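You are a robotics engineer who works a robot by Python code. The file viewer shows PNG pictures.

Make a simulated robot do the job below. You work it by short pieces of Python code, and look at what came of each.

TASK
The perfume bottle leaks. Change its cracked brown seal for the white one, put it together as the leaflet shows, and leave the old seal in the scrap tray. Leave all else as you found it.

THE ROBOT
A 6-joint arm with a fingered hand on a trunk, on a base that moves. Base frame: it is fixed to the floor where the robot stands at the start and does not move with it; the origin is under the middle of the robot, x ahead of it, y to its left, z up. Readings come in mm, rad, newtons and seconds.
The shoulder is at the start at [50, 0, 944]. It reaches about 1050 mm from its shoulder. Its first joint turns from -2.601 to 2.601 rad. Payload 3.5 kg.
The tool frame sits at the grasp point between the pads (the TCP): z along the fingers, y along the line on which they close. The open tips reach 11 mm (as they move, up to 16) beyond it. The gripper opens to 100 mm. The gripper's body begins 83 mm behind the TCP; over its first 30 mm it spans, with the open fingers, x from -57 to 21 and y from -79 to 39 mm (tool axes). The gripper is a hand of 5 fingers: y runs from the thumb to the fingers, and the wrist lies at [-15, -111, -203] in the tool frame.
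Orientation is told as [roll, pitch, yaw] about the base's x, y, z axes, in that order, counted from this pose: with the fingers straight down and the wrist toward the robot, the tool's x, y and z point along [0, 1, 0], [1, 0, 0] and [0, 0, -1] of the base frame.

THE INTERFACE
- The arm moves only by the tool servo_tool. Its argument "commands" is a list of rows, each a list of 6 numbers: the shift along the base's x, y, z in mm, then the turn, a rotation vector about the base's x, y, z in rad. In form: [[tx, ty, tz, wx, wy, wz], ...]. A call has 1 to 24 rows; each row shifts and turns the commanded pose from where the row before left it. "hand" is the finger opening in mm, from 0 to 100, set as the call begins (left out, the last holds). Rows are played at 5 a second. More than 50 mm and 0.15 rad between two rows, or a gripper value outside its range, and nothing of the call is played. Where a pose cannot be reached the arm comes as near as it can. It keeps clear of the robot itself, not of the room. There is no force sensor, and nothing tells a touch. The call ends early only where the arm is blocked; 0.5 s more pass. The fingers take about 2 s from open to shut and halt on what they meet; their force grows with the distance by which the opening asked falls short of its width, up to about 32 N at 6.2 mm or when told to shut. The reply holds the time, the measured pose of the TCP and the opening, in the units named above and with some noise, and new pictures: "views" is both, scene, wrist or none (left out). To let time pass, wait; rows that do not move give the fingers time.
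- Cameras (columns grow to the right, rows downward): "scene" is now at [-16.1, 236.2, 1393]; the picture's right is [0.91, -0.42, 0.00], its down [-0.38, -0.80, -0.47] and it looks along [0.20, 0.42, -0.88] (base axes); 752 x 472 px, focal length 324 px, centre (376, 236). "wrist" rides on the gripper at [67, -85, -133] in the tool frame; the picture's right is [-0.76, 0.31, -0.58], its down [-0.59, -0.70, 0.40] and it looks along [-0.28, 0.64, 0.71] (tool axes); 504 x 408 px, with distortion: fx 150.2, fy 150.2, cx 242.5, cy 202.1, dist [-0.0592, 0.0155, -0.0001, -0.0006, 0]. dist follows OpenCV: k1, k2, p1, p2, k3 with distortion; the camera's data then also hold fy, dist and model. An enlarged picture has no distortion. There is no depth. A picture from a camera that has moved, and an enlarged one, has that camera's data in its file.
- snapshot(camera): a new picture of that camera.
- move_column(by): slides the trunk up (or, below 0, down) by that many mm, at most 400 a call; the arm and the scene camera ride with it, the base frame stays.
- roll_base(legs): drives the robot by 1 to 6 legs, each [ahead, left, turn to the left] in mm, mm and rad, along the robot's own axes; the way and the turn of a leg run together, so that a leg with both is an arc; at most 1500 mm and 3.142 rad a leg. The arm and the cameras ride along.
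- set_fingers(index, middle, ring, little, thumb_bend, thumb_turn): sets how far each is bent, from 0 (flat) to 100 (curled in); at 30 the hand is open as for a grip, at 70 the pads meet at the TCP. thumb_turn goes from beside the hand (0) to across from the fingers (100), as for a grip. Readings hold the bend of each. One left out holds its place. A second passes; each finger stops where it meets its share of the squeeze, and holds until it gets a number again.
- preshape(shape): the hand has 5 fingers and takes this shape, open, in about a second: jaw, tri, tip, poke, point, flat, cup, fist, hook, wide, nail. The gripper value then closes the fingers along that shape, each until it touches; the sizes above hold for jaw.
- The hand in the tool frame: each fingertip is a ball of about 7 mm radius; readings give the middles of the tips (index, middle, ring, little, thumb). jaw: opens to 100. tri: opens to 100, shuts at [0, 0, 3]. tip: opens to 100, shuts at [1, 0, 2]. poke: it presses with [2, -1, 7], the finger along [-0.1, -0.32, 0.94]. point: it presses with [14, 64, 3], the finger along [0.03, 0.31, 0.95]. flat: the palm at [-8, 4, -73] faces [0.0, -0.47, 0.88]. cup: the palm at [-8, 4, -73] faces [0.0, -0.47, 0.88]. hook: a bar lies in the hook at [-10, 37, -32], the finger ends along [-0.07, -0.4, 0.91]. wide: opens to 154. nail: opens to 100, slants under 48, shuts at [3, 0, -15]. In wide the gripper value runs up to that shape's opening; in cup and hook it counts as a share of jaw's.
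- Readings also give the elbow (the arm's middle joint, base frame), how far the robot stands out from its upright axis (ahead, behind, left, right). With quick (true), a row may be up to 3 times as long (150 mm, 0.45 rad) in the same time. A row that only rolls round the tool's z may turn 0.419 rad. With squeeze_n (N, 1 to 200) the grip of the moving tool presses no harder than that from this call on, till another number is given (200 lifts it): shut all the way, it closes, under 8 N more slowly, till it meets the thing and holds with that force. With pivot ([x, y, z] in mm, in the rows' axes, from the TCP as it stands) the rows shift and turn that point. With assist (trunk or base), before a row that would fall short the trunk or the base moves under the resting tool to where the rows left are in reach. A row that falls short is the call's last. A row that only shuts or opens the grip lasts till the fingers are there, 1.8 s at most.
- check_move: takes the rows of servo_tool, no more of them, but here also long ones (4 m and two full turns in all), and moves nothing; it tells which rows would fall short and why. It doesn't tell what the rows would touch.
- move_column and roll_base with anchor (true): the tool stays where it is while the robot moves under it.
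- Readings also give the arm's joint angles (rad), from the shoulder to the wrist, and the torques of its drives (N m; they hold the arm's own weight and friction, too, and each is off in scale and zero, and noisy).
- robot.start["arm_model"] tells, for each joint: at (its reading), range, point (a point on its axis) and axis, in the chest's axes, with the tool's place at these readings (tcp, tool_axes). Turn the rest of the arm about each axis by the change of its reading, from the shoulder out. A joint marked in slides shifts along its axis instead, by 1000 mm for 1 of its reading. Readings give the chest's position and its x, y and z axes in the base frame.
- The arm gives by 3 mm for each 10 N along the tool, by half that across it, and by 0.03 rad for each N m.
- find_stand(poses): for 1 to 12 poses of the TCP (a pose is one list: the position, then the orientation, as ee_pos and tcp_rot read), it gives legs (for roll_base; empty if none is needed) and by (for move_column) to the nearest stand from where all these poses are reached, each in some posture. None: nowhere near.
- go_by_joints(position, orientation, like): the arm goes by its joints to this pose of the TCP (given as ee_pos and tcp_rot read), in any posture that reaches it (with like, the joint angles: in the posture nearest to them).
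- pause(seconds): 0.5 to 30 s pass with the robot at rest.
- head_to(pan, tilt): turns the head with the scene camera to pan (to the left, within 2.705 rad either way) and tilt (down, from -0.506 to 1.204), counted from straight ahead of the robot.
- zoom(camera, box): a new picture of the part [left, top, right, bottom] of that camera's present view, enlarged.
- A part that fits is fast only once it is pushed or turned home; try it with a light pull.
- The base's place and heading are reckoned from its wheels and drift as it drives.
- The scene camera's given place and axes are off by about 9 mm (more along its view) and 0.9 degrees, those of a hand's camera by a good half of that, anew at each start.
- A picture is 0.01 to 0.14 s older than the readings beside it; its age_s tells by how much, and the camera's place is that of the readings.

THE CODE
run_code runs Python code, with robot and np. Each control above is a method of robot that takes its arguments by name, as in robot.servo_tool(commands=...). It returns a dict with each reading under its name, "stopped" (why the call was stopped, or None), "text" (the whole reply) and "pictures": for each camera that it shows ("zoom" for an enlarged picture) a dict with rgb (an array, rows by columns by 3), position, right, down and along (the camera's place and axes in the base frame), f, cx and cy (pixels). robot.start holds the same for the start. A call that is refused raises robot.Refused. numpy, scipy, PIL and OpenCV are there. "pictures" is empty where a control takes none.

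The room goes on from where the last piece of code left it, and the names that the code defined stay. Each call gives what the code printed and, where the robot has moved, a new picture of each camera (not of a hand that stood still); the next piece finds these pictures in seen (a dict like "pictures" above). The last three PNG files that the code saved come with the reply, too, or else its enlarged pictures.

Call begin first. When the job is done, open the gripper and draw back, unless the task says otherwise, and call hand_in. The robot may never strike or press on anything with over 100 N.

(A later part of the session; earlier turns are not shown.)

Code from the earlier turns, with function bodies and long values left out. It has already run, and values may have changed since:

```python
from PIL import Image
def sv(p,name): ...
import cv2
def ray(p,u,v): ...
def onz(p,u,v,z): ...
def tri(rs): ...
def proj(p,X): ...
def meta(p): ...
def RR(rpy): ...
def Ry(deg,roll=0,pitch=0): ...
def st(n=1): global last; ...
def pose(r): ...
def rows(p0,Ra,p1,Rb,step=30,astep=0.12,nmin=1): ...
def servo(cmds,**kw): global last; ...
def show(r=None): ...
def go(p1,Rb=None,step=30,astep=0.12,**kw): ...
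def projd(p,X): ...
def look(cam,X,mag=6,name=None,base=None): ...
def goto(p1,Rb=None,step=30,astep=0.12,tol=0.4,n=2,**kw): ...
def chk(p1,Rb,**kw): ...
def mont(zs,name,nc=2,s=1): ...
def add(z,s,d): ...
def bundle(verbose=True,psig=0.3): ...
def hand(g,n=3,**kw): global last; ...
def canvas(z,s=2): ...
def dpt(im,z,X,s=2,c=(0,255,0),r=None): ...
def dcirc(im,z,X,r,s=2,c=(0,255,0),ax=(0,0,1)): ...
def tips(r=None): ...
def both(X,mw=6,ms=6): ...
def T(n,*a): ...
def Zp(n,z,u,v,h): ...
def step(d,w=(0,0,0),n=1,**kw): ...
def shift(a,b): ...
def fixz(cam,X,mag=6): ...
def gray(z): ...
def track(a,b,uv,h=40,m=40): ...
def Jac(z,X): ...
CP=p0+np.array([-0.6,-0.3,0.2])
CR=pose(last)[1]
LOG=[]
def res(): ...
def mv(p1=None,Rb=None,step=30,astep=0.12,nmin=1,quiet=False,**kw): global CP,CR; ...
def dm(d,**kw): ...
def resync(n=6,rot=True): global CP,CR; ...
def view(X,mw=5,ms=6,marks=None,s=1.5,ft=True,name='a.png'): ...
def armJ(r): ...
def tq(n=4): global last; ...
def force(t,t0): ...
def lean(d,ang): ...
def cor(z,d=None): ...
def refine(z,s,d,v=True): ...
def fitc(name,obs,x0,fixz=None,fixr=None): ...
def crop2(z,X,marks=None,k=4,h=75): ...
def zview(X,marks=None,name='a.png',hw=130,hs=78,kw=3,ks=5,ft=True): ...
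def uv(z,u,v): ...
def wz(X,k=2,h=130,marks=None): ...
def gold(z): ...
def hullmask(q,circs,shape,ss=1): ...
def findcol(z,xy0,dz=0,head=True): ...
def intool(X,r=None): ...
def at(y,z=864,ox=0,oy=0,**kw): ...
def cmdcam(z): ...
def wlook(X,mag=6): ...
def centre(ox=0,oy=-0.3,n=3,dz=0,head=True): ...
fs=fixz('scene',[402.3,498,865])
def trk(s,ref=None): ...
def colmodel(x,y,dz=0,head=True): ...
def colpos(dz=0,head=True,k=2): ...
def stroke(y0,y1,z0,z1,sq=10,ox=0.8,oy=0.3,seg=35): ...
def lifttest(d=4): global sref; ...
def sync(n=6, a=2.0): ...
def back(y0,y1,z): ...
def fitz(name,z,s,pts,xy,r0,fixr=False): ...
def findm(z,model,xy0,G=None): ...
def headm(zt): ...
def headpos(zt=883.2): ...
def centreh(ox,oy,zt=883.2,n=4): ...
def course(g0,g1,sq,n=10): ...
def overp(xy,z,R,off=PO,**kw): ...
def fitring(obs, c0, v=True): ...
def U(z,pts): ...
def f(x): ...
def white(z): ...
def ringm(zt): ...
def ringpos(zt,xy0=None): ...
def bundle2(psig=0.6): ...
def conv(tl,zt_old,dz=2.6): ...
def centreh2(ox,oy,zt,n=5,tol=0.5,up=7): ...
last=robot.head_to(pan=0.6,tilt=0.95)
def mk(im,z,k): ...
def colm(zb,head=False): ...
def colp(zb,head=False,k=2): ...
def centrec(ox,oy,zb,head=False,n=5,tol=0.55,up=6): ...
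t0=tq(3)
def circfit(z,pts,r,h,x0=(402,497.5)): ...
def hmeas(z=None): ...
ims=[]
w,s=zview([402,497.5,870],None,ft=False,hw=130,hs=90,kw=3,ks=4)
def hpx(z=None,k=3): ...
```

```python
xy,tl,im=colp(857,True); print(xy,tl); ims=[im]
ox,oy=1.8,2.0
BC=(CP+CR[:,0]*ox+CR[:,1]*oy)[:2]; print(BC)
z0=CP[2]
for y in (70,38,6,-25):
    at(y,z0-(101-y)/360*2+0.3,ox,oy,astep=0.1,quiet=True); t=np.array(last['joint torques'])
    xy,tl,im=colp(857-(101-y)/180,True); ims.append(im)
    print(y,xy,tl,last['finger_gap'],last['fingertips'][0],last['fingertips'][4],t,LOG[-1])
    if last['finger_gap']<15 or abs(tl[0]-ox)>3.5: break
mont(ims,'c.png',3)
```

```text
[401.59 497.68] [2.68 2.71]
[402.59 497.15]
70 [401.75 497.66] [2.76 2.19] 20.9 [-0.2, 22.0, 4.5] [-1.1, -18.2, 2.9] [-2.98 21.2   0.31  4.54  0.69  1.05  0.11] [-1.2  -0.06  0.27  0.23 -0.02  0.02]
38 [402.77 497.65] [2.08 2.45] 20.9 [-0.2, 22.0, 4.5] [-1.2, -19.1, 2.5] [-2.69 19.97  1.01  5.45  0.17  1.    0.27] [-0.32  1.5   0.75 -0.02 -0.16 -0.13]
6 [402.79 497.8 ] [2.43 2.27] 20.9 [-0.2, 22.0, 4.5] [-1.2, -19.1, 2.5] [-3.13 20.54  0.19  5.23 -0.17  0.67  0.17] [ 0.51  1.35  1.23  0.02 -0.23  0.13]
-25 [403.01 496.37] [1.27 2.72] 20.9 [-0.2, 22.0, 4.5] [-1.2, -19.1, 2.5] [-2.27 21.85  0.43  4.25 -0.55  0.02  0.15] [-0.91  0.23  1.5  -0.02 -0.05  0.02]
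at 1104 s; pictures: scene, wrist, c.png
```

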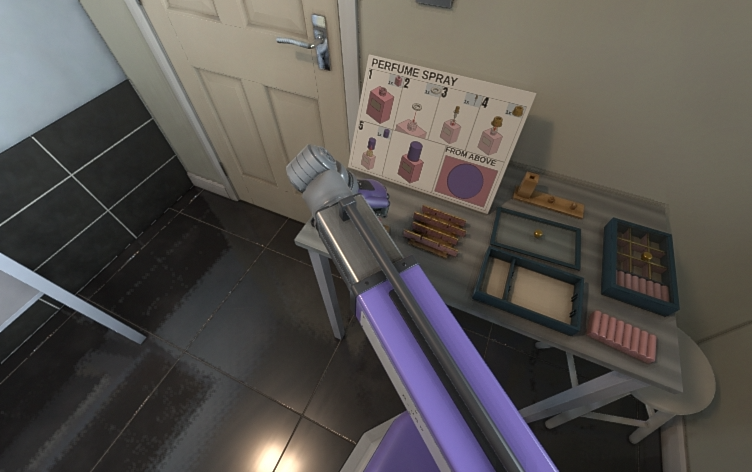

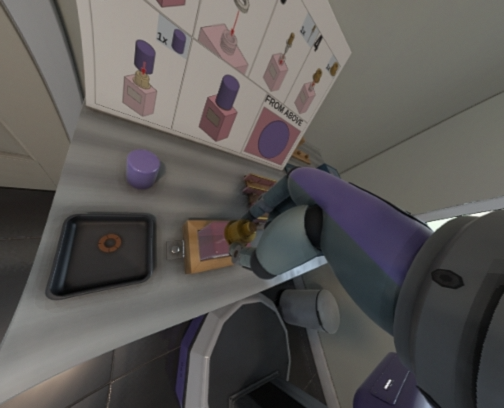

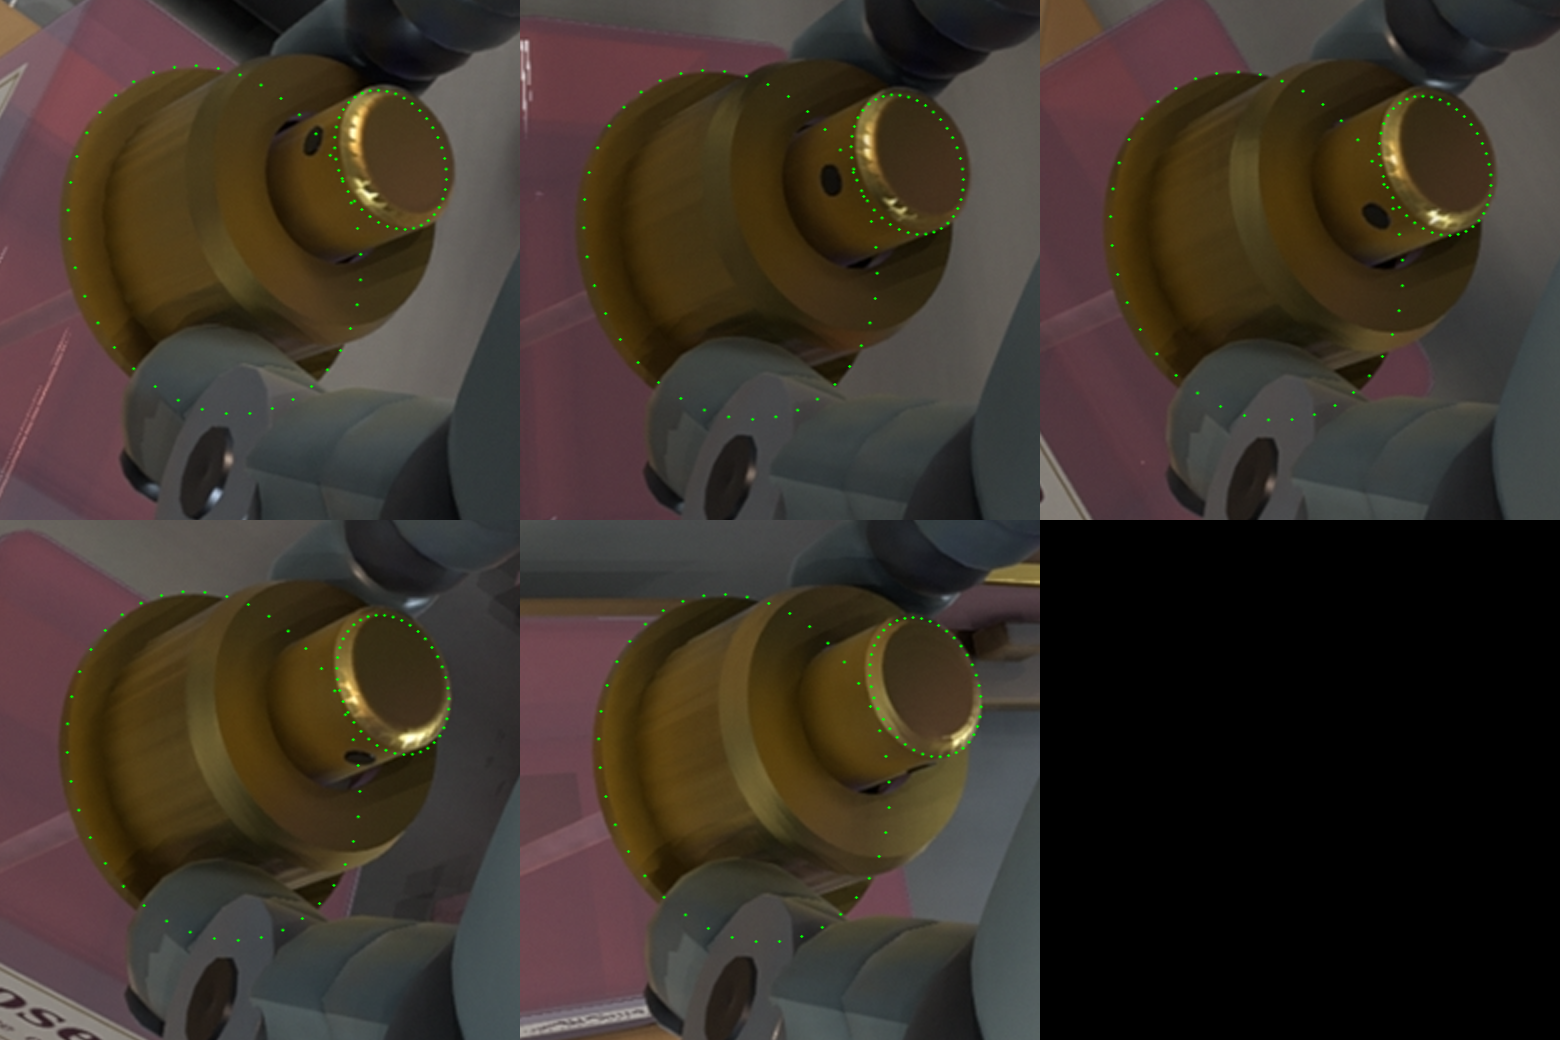

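```python
def back2(y0,y1,z,ox=1.4,oy=0.6):
    hand(34,3); hand(42,2); LOG.clear()
    for y in np.linspace(y0,y1,7)[1:]: at(y,z,ox,oy,quiet=True)
    resync()
back2(-25,101,869.5)
print(hpx())
xy,tl,im=colp(856.3,True); print(xy,tl)
w,s=zview([402,497.5,870],None,ft=False,hw=130,hs=90,kw=3,ks=4)
```

```text
resync [-0.67  1.34  0.85 -0.04 -0.19  0.01]
(np.int64(281), np.int64(546), np.int64(827))
[400.26 499.47] [2.84 1.88]
at 1125 s; pictures: scene, wrist, a.png
```

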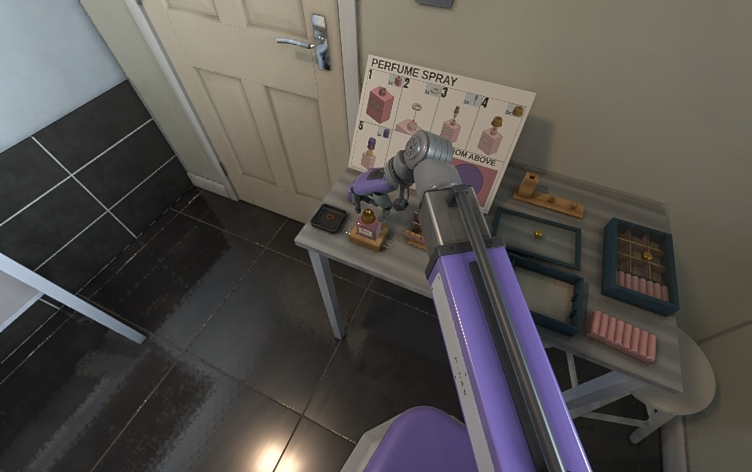

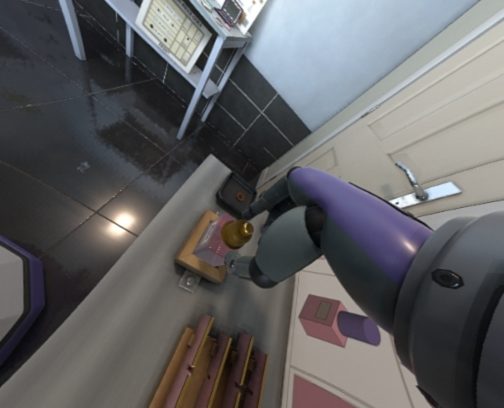

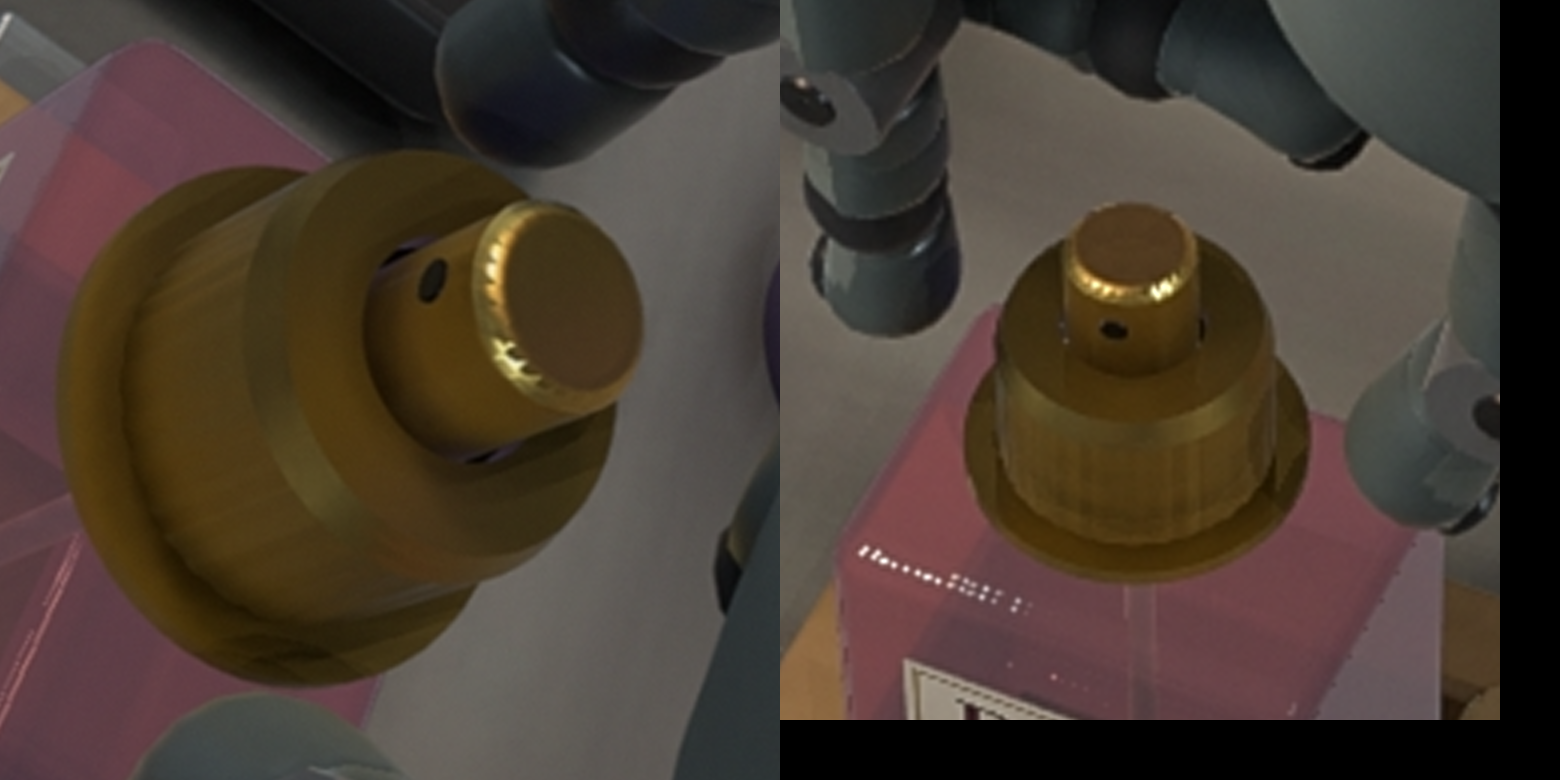

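```python
def centre3(ox,oy,zb,n=4,tol=0.6):
    global BC
    for i in range(n):
        xy,tl,im=colp(zb,True); print(' collar',xy,tl)
        e=tl-[ox,oy]
        if np.abs(e).max()<tol or i==n-1: break
        d=(CR[:,0]*e[0]+CR[:,1]*e[1])*(0.9 if i==0 else 0.7)
        dm(d+[0,0,4],quiet=True); dm([0,0,-4],step=2,quiet=True)
    BC=(CP+CR[:,0]*ox+CR[:,1]*oy)[:2]
    return xy,tl,im
def stroke2(y0,y1,zb,sq=10,ox=1.4,oy=0.6,seg=33,press=0.8,name='c.png'):
    z0=zb+13.2
    at(y0,z0,ox,oy,quiet=True); hand(38,3)
    xy,tl,im=centre3(ox,oy,zb); ims=[im]
    hand(0,2,squeeze_n=sq);hand(0,1); print('grip',last['finger_gap'],last['fingertips'][0],last['fingertips'][4])
    n=int(np.ceil(abs(y1-y0)/seg))
    for i in range(1,n+1):
        y=y0+(y1-y0)*i/n; dz=(y-y0)/180
        at(y,z0+dz-press,ox,oy,astep=0.12,quiet=True); t=np.array(last['joint torques'])
        xy,tl,im=colp(zb+dz,True); print(round(y),xy,tl,last['finger_gap'],last['fingertips'][0],last['fingertips'][4],t); ims.append(im)
        if last['finger_gap']<15 or abs(tl[0]-ox)>3.2: hand(45,5); print('opened'); break
    mont(ims,name,3); return y
BC=np.array([400.6,499.0])
y=stroke2(105,-27,856.7)
back2(y,101,870); print(hpx())
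w,s=zview([402,497.5,870],None,ft=False,hw=130,hs=90,kw=3,ks=4)
```

```text
collar [400.46 498.93] [1.55 0.57]
grip 21.8 [0.1, 16.5, 4.0] [0.0, -18.8, 3.2]
72 [399.1 498. ] [ 2.52 -0.82] 18.1 [1.3, 15.1, 3.2] [-0.4, -20.1, 2.2] [-3.78 18.79  0.    3.85  0.74  0.49  0.22]
39 [398.66 499.38] [ 2.92 -0.66] 17.8 [1.3, 15.1, 3.2] [-0.4, -20.1, 2.2] [-3.04 17.55  0.56  4.07  0.6   0.57  0.19]
6 [399.3  501.54] [ 4.07 -0.43] 18.1 [1.3, 15.1, 3.2] [1.4, -19.6, 2.2] [-3.33 19.22  0.66  5.19  0.17  0.52  0.17]
-27 [400.98 501.72] [ 4.  -0.3] 17.8 [1.3, 15.1, 3.2] [1.4, -19.6, 2.2] [-2.48 19.56  0.1   4.02 -0.02  0.5   0.19]
resync [ 0.31  0.17  0.02  0.02 -0.14 -0.09]
(np.int64(284), np.int64(552), np.int64(836))
at 1147 s; pictures: scene, wrist, c.png, a.png
```

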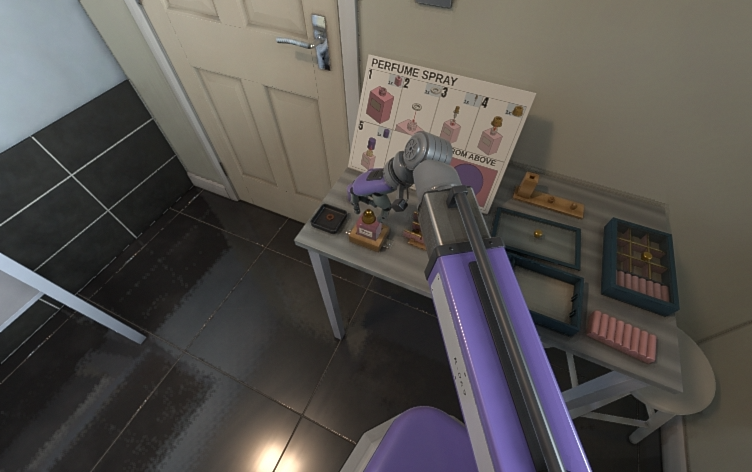

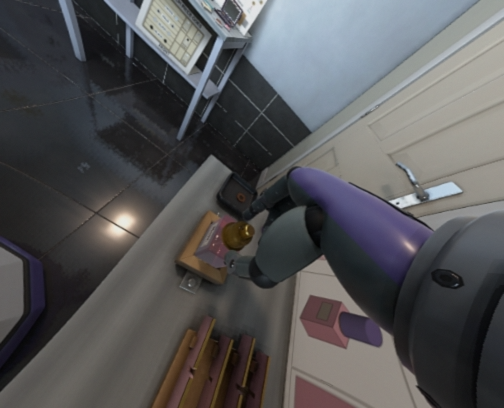

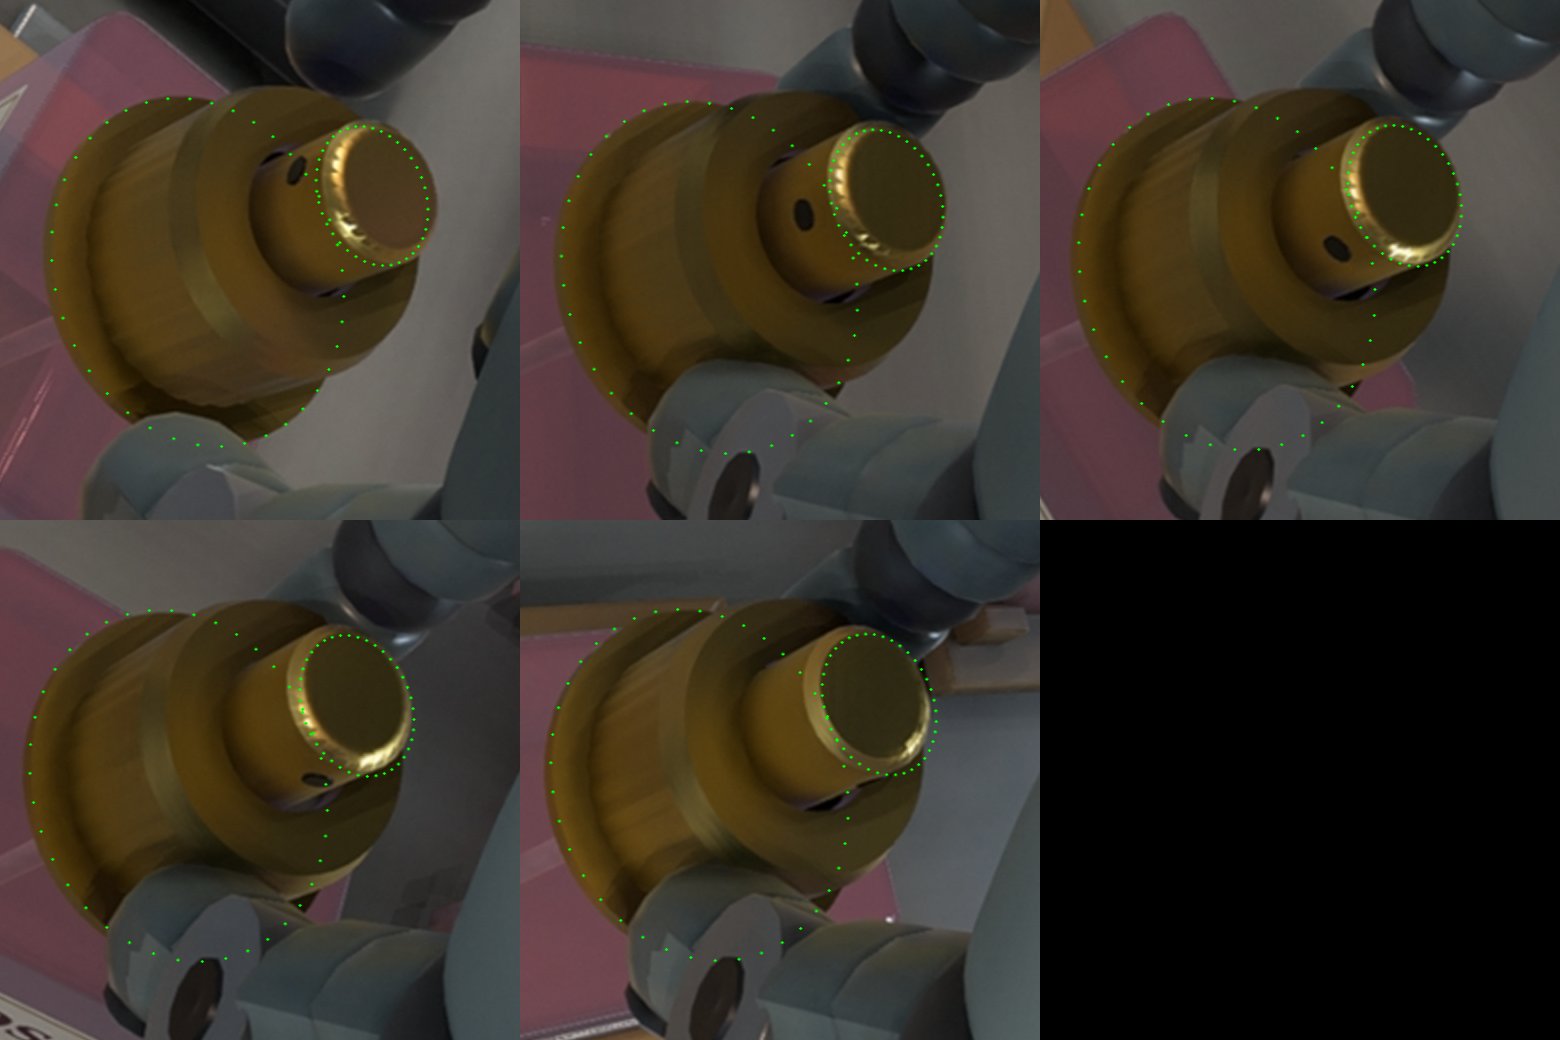

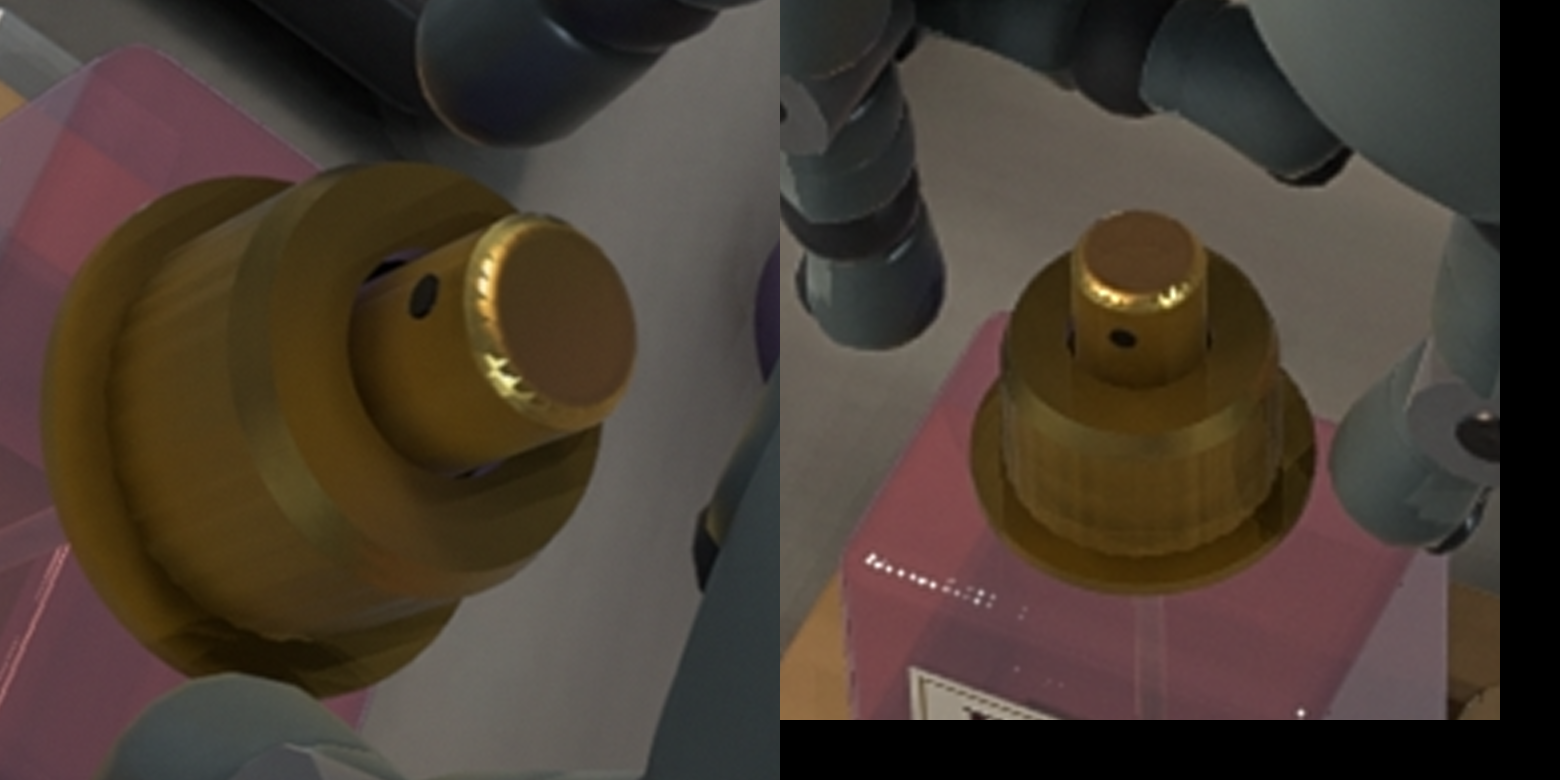

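```python
ZB=856.1; TOT=258
for k in range(2):
    y=stroke2(105,-27,ZB,ox=0.4,oy=0.2,name='c.png')
    TOT+=105-y; ZB-=(105-y)/180
    back2(y,101,ZB+13.5,0.4,0.2); print('TOT',TOT,ZB,hpx())
    if y>-20: break
```

```text
collar [401.19 498.41] [-0.02 -0.52]
 collar [401.07 498.03] [ 0.57 -0.21]
grip 25.9 [0.0, 15.9, 3.2] [0.1, -20.0, 2.7]
72 [401.45 498.01] [-0.05 -0.14] 25.9 [0.7, 16.6, 3.1] [-1.0, -18.9, 2.2] [-2.84 18.7   0.75  3.06  0.35  0.6   0.1 ]
39 [401.23 498.33] [0.23 0.19] 25.8 [-0.8, 16.0, 3.1] [0.7, -19.4, 3.7] [-3.57 18.17  0.63  4.19  0.31  0.56  0.14]
6 [401.12 498.55] [0.48 0.2 ] 25.6 [-0.8, 16.0, 3.1] [1.1, -19.2, 3.3] [-3.47 20.59  0.15  4.44 -0.13  0.4   0.19]
-27 [401.12 498.7 ] [0.6  0.08] 24.1 [0.3, 17.3, 3.9] [-1.1, -18.8, 3.0] [-3.56 21.58  0.28  4.99 -0.21  0.14  0.25]
resync [-0.64 -0.31  1.2   0.07 -0.1   0.  ]
TOT 390.0 855.3666666666667 (np.int64(287), np.int64(546), np.int64(833))
 collar [401.72 498.38] [-0.14 -0.04]
grip 19.9 [1.3, 16.3, 3.3] [-0.2, -20.1, 3.6]
72 [401.6  497.01] [-0.5  -1.05] 20.0 [1.2, 14.7, 2.8] [-1.2, -20.4, 2.2] [-2.05 18.49  0.33  2.22  0.49  0.39  0.1 ]
39 [401.23 498.53] [0.39 0.31] 25.6 [1.3, 16.5, 2.8] [0.5, -19.4, 2.0] [-3.19 19.15  0.62  3.31  0.23  0.59  0.25]
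6 [401.32 498.75] [0.66 0.42] 24.2 [1.3, 16.5, 2.8] [-0.2, -19.5, 2.3] [-3.52 20.22  0.48  4.09  0.08  0.39  0.2 ]
-27 [402.07 498.35] [0.72 1.09] 24.0 [0.5, 17.5, 3.8] [-0.2, -19.5, 2.3] [-3.08 19.97  0.25  4.59 -0.04  0.11  0.17]
resync [-0.41 -0.28 -0.17  0.07  0.14 -0.13]
TOT 522.0 854.6333333333333 (np.int64(290), np.int64(549), np.int64(839))
at 1193 s; pictures: scene, wrist, c.png
```

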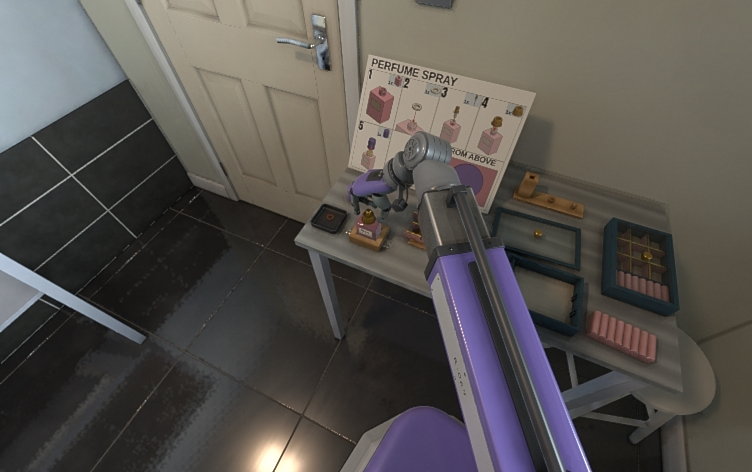

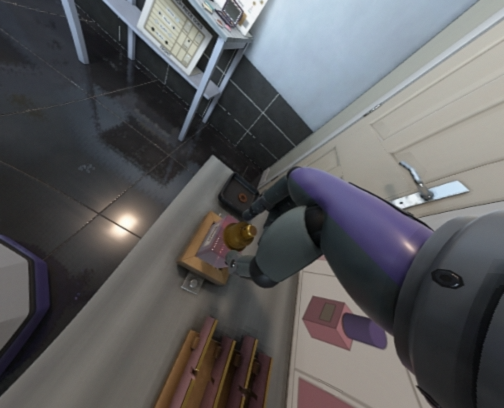

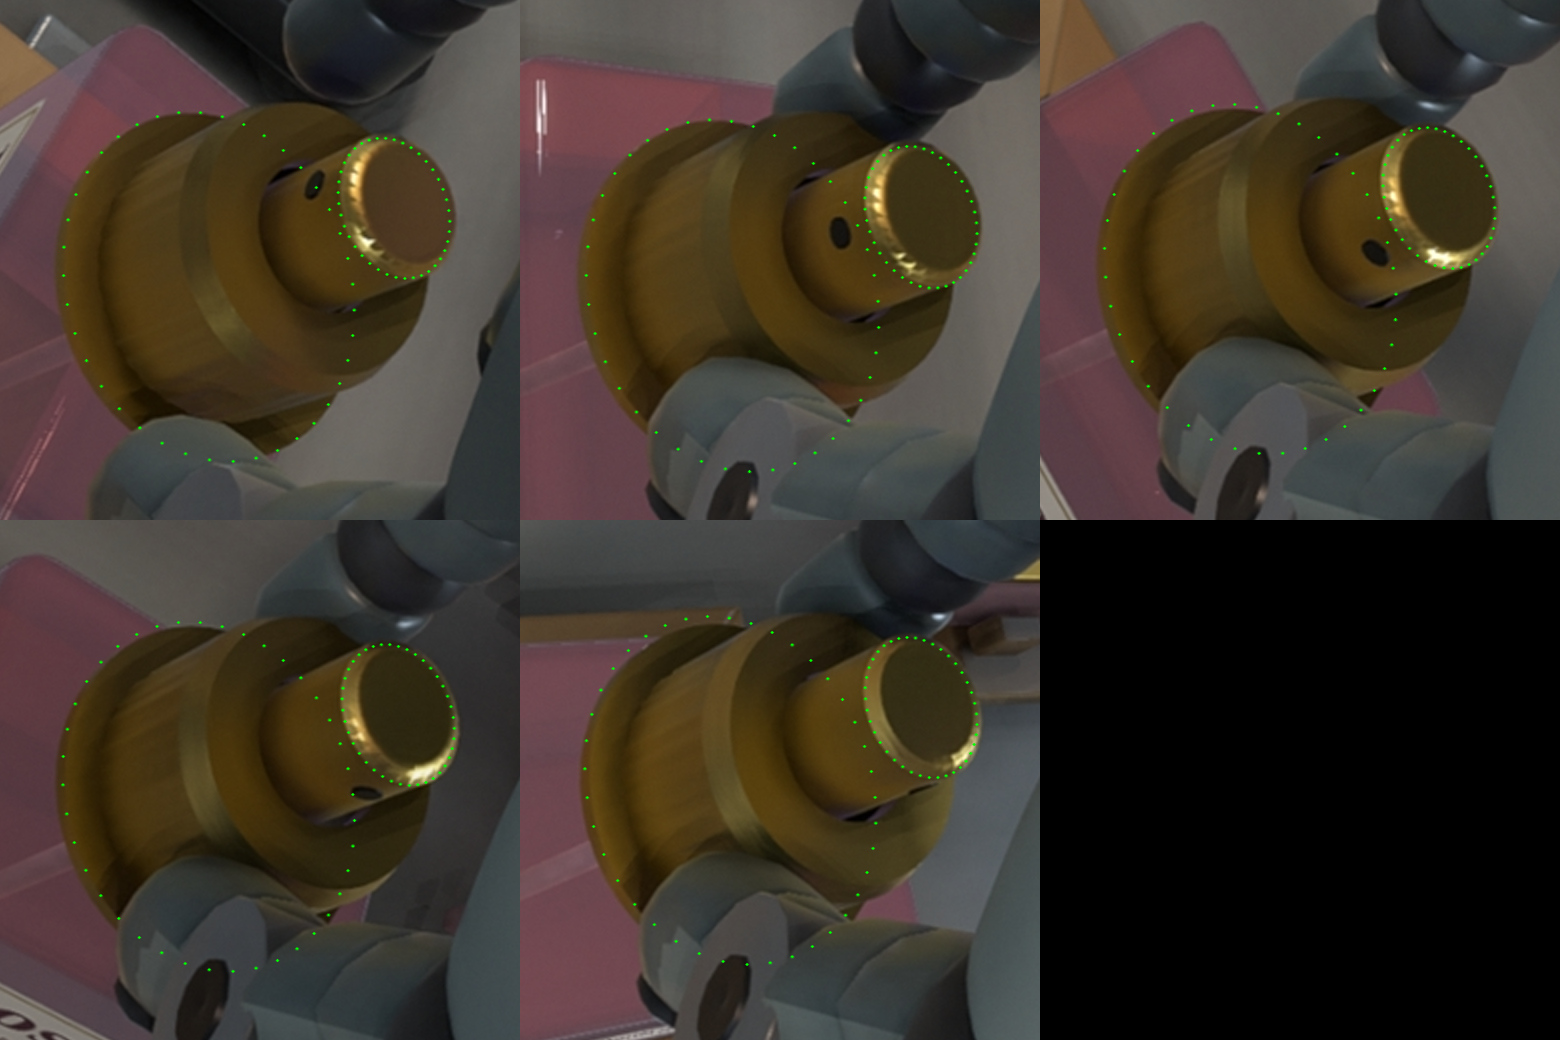

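```python
for k in range(3):
    y=stroke2(105,-27,ZB,ox=0.4,oy=0.2,name='c.png')
    TOT+=105-y; ZB-=(105-y)/180
    back2(y,101,ZB+13.5,0.4,0.2); print('TOT',TOT,ZB,hpx())
    if y>-20: break
w,s=zview([402,497.5,870],None,ft=False,hw=130,hs=90,kw=3,ks=4)
```

```text
collar [401.72 498.53] [-0.18  0.11]
grip 19.4 [-0.4, 16.7, 2.5] [0.2, -19.0, 2.6]
72 [401.6  497.66] [-0.3  -0.43] 18.7 [0.6, 16.5, 2.8] [0.0, -19.8, 2.6] [-3.05 19.05  0.41  4.93  0.64  0.53  0.18]
39 [400.58 498.03] [ 0.41 -0.51] 18.8 [0.6, 16.5, 2.8] [0.0, -19.8, 2.6] [-2.91 19.09  0.4   4.62  0.24  0.6   0.16]
6 [402.17 498.25] [0.07 1.21] 24.0 [0.3, 17.2, 2.7] [1.6, -18.4, 2.9] [-3.71 20.78  0.09  4.54  0.01  0.36  0.15]
-27 [402.27 497.7 ] [0.24 1.56] 23.5 [0.3, 17.2, 2.7] [1.6, -18.4, 2.9] [-3.2  21.58  0.34  3.04  0.07 -0.06  0.13]
resync [-0.68  1.    0.78  0.01  0.06 -0.04]
TOT 654.0 853.9 (np.int64(294), np.int64(547), np.int64(841))
 collar [401.42 499.53] [-0.15  1.15]
 collar [401.33 499.33] [0.48 0.13]
grip 22.4 [0.7, 17.1, 3.9] [0.0, -20.5, 3.2]
72 [401.01 499.46] [0.77 0.12] 20.0 [0.6, 16.4, 3.6] [-0.6, -19.7, 2.3] [-3.5  19.4   0.03  4.28  0.69  0.5   0.07]
39 [400.63 499.64] [ 1.04 -0.25] 20.3 [0.6, 16.4, 3.6] [-0.6, -19.7, 2.3] [-3.26 18.52  0.14  5.58  0.5   0.9   0.13]
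6 [401.73 500.35] [1.29 0.64] 21.0 [-0.6, 16.8, 4.3] [-0.4, -19.7, 3.2] [-3.43 18.69  0.3   3.79  0.17  0.39  0.18]
-27 [402.53 500.51] [1.88 0.72] 22.3 [-0.6, 16.8, 4.3] [1.1, -18.3, 2.5] [-1.74 21.62  0.46  4.77 -0.2   0.53  0.2 ]
resync [-0.52 -1.04  1.48 -0.07 -0.08 -0.18]
TOT 786.0 853.1666666666666 (np.int64(297), np.int64(548), np.int64(845))
 collar [400.98 499.18] [0.86 0.08]
grip 21.3 [-0.8, 17.1, 3.3] [-0.1, -20.5, 2.7]
72 [401.51 498.81] [ 0.1  -0.35] 21.3 [-0.1, 15.8, 3.4] [-1.1, -20.2, 1.7] [-3.13 18.14 -0.14  3.34  0.71  0.56  0.16]
39 [401.18 499.34] [ 0.46 -0.01] 20.0 [-0.1, 15.8, 3.4] [0.1, -20.0, 3.0] [-4.23 19.3   0.53  5.14  0.44  0.82  0.18]
6 [401.58 499.85] [0.81 0.44] 20.0 [-0.1, 15.8, 3.4] [0.1, -18.8, 2.8] [-3.54 18.88  0.47  3.84  0.12  0.37  0.24]
-27 [402.38 500.36] [1.68 0.66] 20.8 [0.8, 17.1, 2.1] [1.1, -18.7, 3.5] [-2.56 20.5   0.66  5.72  0.06  0.32  0.1 ]
resync [-0.09  0.3   0.27  0.07 -0.01 -0.04]
TOT 918.0 852.4333333333333 (np.int64(302), np.int64(546), np.int64(848))
at 1257 s; pictures: scene, wrist, c.png, a.png
```

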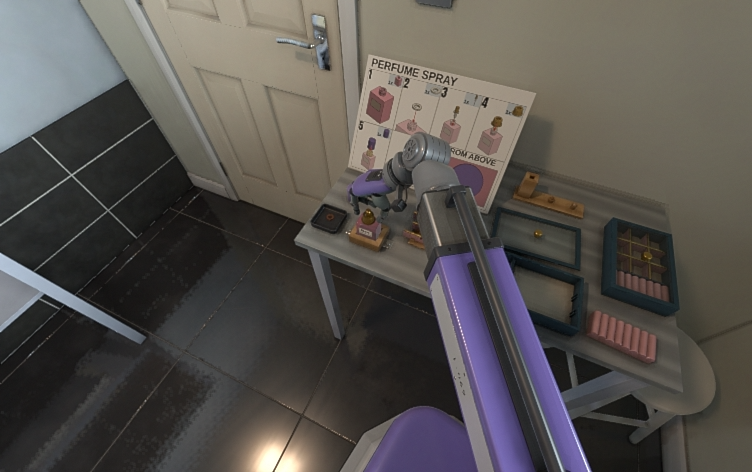

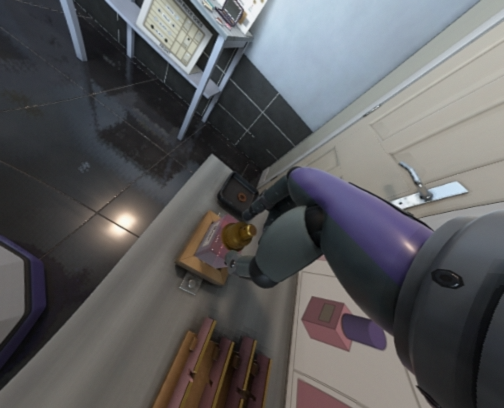

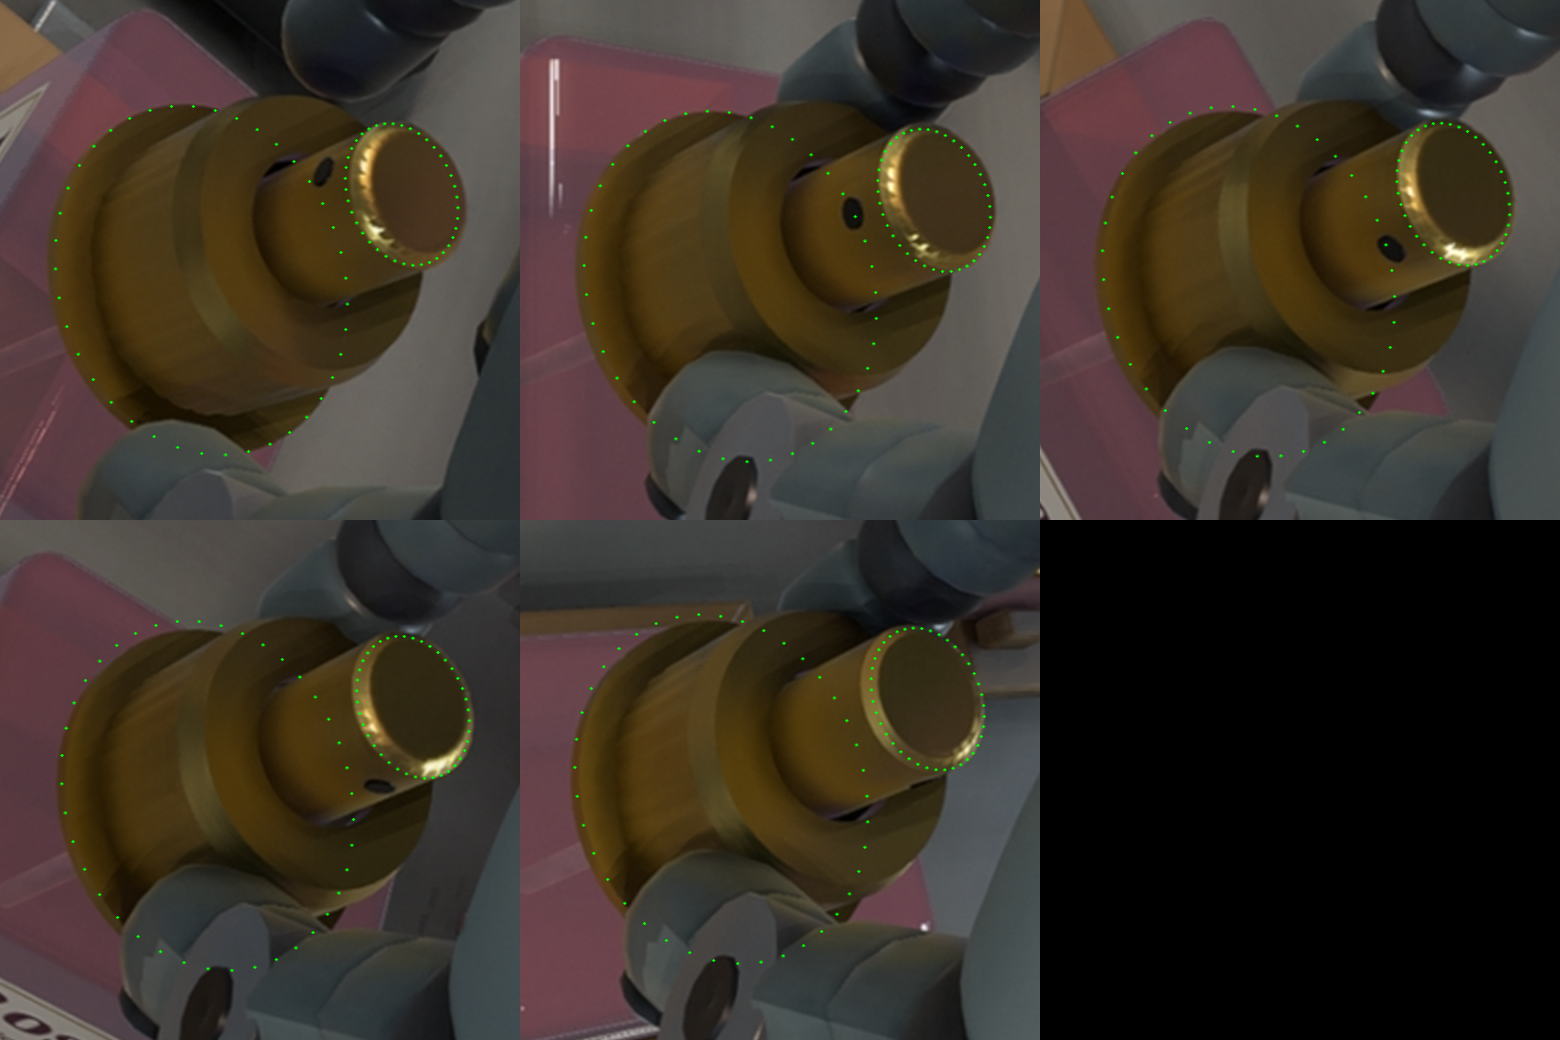

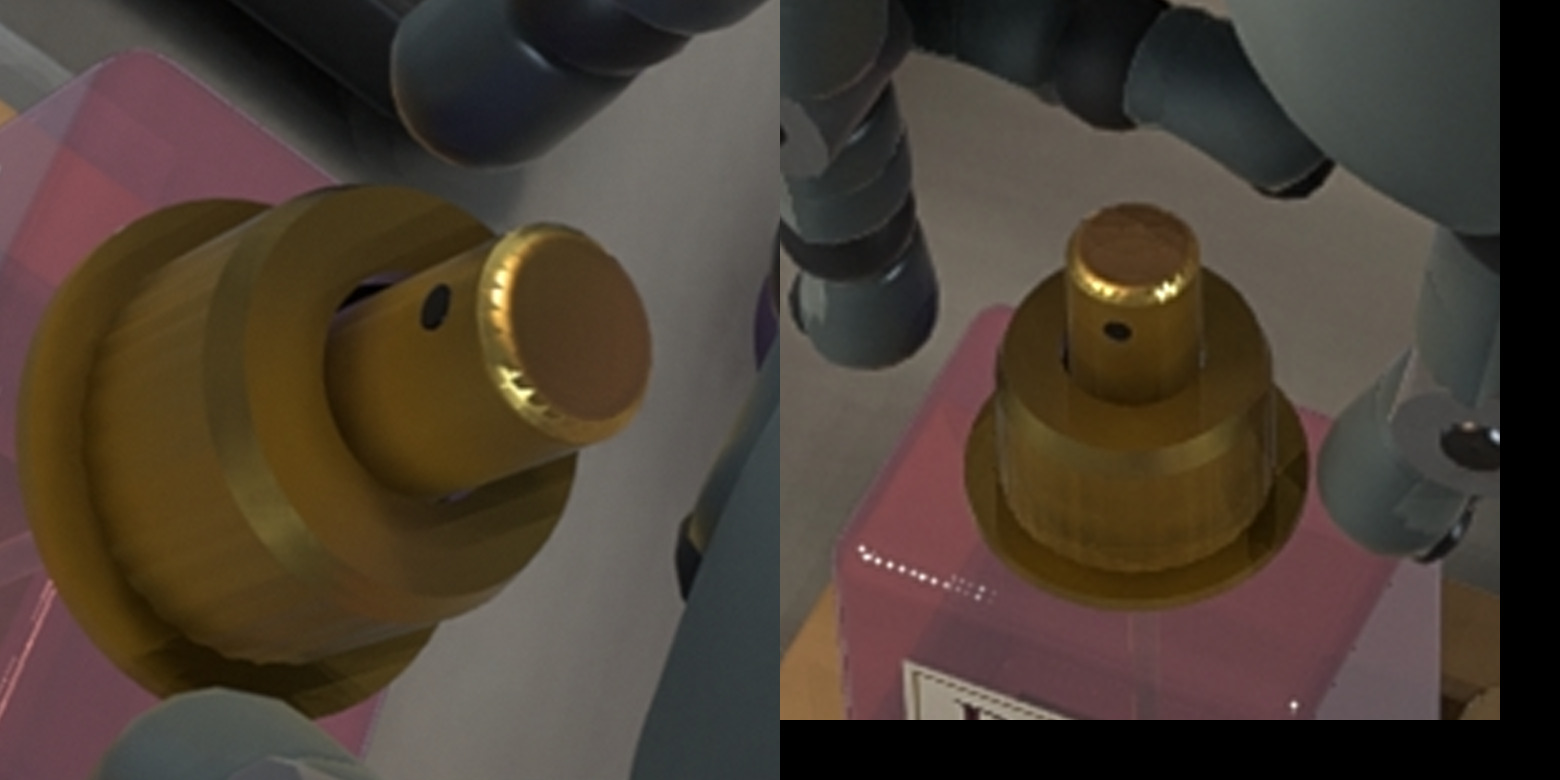

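```python
def stroke3(y0,y1,zb,sq=10,ox=0.4,oy=0.2,seg=22,press=0.8,name='c.png',lim=2.6,pitch=1/180):
    z0=zb+13.2
    at(y0,z0,ox,oy,quiet=True); hand(38,3)
    xy,tl,im=centre3(ox,oy,zb); ims=[im]
    hand(0,2,squeeze_n=sq);hand(0,1); print('grip',last['finger_gap'],last['fingertips'][0],last['fingertips'][4])
    n=int(np.ceil(abs(y1-y0)/seg))
    for i in range(1,n+1):
        y=y0+(y1-y0)*i/n; dz=(y-y0)*pitch
        at(y,z0+dz-press,ox,oy,astep=0.13,quiet=True); t=np.array(last['joint torques'])
        xy,tl,im=colp(zb+dz,True); print(round(y),xy,tl,last['finger_gap'],last['fingertips'][0],last['fingertips'][4],t,np.round(LOG[-1][3:],2)); ims.append(im)
        if last['finger_gap']<14 or abs(tl[0]-ox)>lim: print('drift'); break
    t1=tq(2); hand(34,2); hand(42,2); t0=tq(2); print('held load',force(t1,t0),t1-t0)
    mont(ims,name,4); return y
y=stroke3(105,-27,ZB)
TOT+=105-y; ZB-=(105-y)/180
back2(y,101,ZB+13.5,0.4,0.2); print('TOT',TOT,ZB,hpx())
```

```text
collar [401.83 499.33] [0. 0.]
grip 24.5 [1.3, 16.7, 3.1] [-0.7, -18.7, 3.9]
83 [402.06 499.68] [-0.24  0.53] 23.9 [1.3, 16.7, 3.1] [-0.8, -18.8, 2.0] [-2.8  21.66  0.52  5.28  0.77  0.93  0.17] [ 0.06  0.45 -0.09]
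61 [401.79 499.75] [0.21 0.68] 24.0 [1.3, 16.7, 3.1] [0.1, -19.1, 3.6] [-3.52 18.62  0.29  4.61  0.68  0.73  0.14] [0.23 0.53 0.13]
39 [402.33 499.99] [0.24 1.29] 24.0 [1.1, 16.5, 4.2] [0.1, -19.1, 3.6] [-3.53 20.72 -0.02  4.31  0.26  1.05  0.24] [ 0.13  0.11 -0.1 ]
17 [402.66 500.83] [1.37 1.83] 24.7 [1.1, 16.5, 4.2] [2.0, -18.1, 2.7] [-3.3  20.4   0.4   4.    0.19  0.73  0.21] [0.26 0.14 0.25]
-5 [402.65 500.04] [1.13 1.41] 23.9 [1.0, 17.9, 4.2] [1.1, -17.9, 3.0] [-3.32 21.48  0.36  4.52 -0.26  0.36  0.14] [ 0.45 -0.15  0.07]
-27 [403.03 499.81] [1.49 1.49] 23.8 [1.0, 17.9, 4.2] [1.1, -17.9, 3.0] [-3.1  23.18  0.34  1.54 -0.28  0.21  0.18] [ 0.33 -0.36 -0.04]
held load [-1.26  0.49  1.31  0.01  0.05  0.  ] [-0.53  0.95 -0.28  0.3   0.19 -0.03 -0.02]
resync [-1.74 -0.5   1.35  0.04  0.09  0.09]
TOT 1050.0 851.6999999999999 (np.int64(304), np.int64(546), np.int64(850))
at 1281 s; pictures: scene, wrist
```

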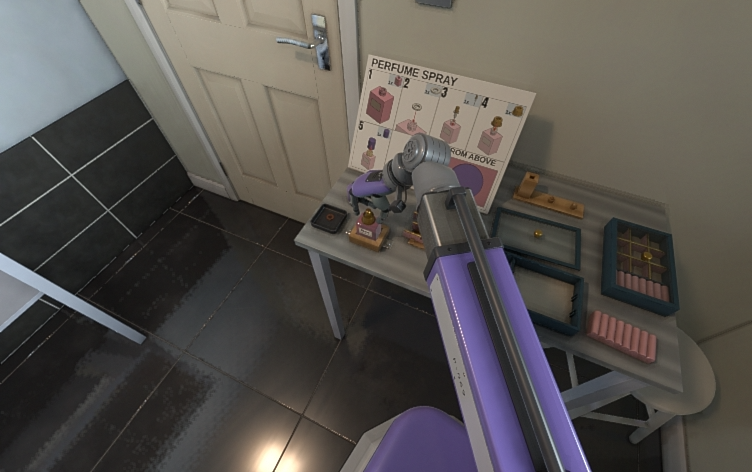

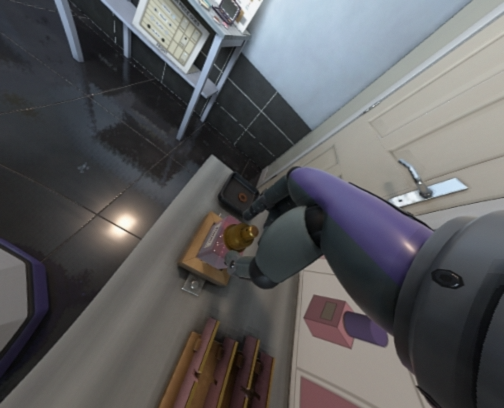

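```python
_mont=mont
def mont(zs,name,nc=2,s=1):
    _mont(zs,name,nc,s); im=Image.open(name)
    if max(im.size)>1900:
        k=1900/max(im.size); im.resize((int(im.size[0]*k),int(im.size[1]*k)),Image.LANCZOS).save(name)
y=stroke3(105,-27,ZB,seg=19)
TOT+=105-y; ZB-=(105-y)/180
back2(y,101,ZB+13.5,0.4,0.2); print('TOT',TOT,ZB,hpx())
```

```text
collar [400.83 498.68] [ 1.13 -0.37]
 collar [401.12 499.67] [-0.07  1.02]
 collar [401.64 499.16] [-0.11 -0.18]
grip 29.3 [0.0, 18.4, 2.8] [-0.7, -19.8, 3.3]
86 [400.74 499.52] [0.72 0.3 ] 29.1 [1.0, 16.5, 3.1] [-0.5, -20.1, 2.3] [-2.89 21.13  0.36  3.6   0.95  0.78  0.1 ] [-0.29  0.02 -0.37]
67 [400.34 499.41] [ 1.06 -0.06] 20.2 [1.0, 16.2, 2.7] [-0.8, -20.2, 3.4] [-2.79 20.95  0.41  4.28  0.6   0.92  0.17] [-0.18  0.01 -0.13]
48 [400.22 500.13] [1.51 0.2 ] 20.3 [1.0, 16.2, 2.7] [-0.1, -19.4, 3.2] [-3.31 19.28  0.39  5.01  0.5   0.76  0.22] [ 0.29 -0.02 -0.01]
30 [400.72 500.8 ] [1.78 0.61] 20.6 [1.0, 16.2, 2.7] [1.5, -20.4, 3.4] [-3.29 18.05 -0.21  4.34  0.34  0.61  0.25] [ 0.18 -0.09 -0.01]
11 [401.58 501.11] [1.99 1.04] 20.9 [1.0, 16.2, 2.7] [1.2, -19.1, 2.0] [-3.94 18.29  0.59  5.02  0.39  0.67  0.12] [0.28 0.05 0.06]
-8 [401.65 501.03] [2.1  0.56] 20.3 [1.0, 16.2, 2.7] [1.4, -19.7, 3.1] [-2.93 20.22  0.72  3.94 -0.11  0.71  0.11] [ 0.24  0.02 -0.17]
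-27 [402.04 501.13] [2.39 0.29] 20.3 [1.0, 16.2, 2.7] [-0.1, -20.0, 3.2] [-2.55 22.55  0.39  5.18 -0.1   0.31  0.19] [-0.03  0.08 -0.04]
held load [-0.09  1.64 -0.19  0.02  0.04 -0.05] [-0.31  0.24  0.21  1.81  0.25  0.27  0.09]
resync [ 0.32  0.41  0.7  -0.05  0.07 -0.24]
TOT 1182.0 850.9666666666666 (np.int64(307), np.int64(549), np.int64(856))
at 1322 s; pictures: scene, wrist, c.png
```

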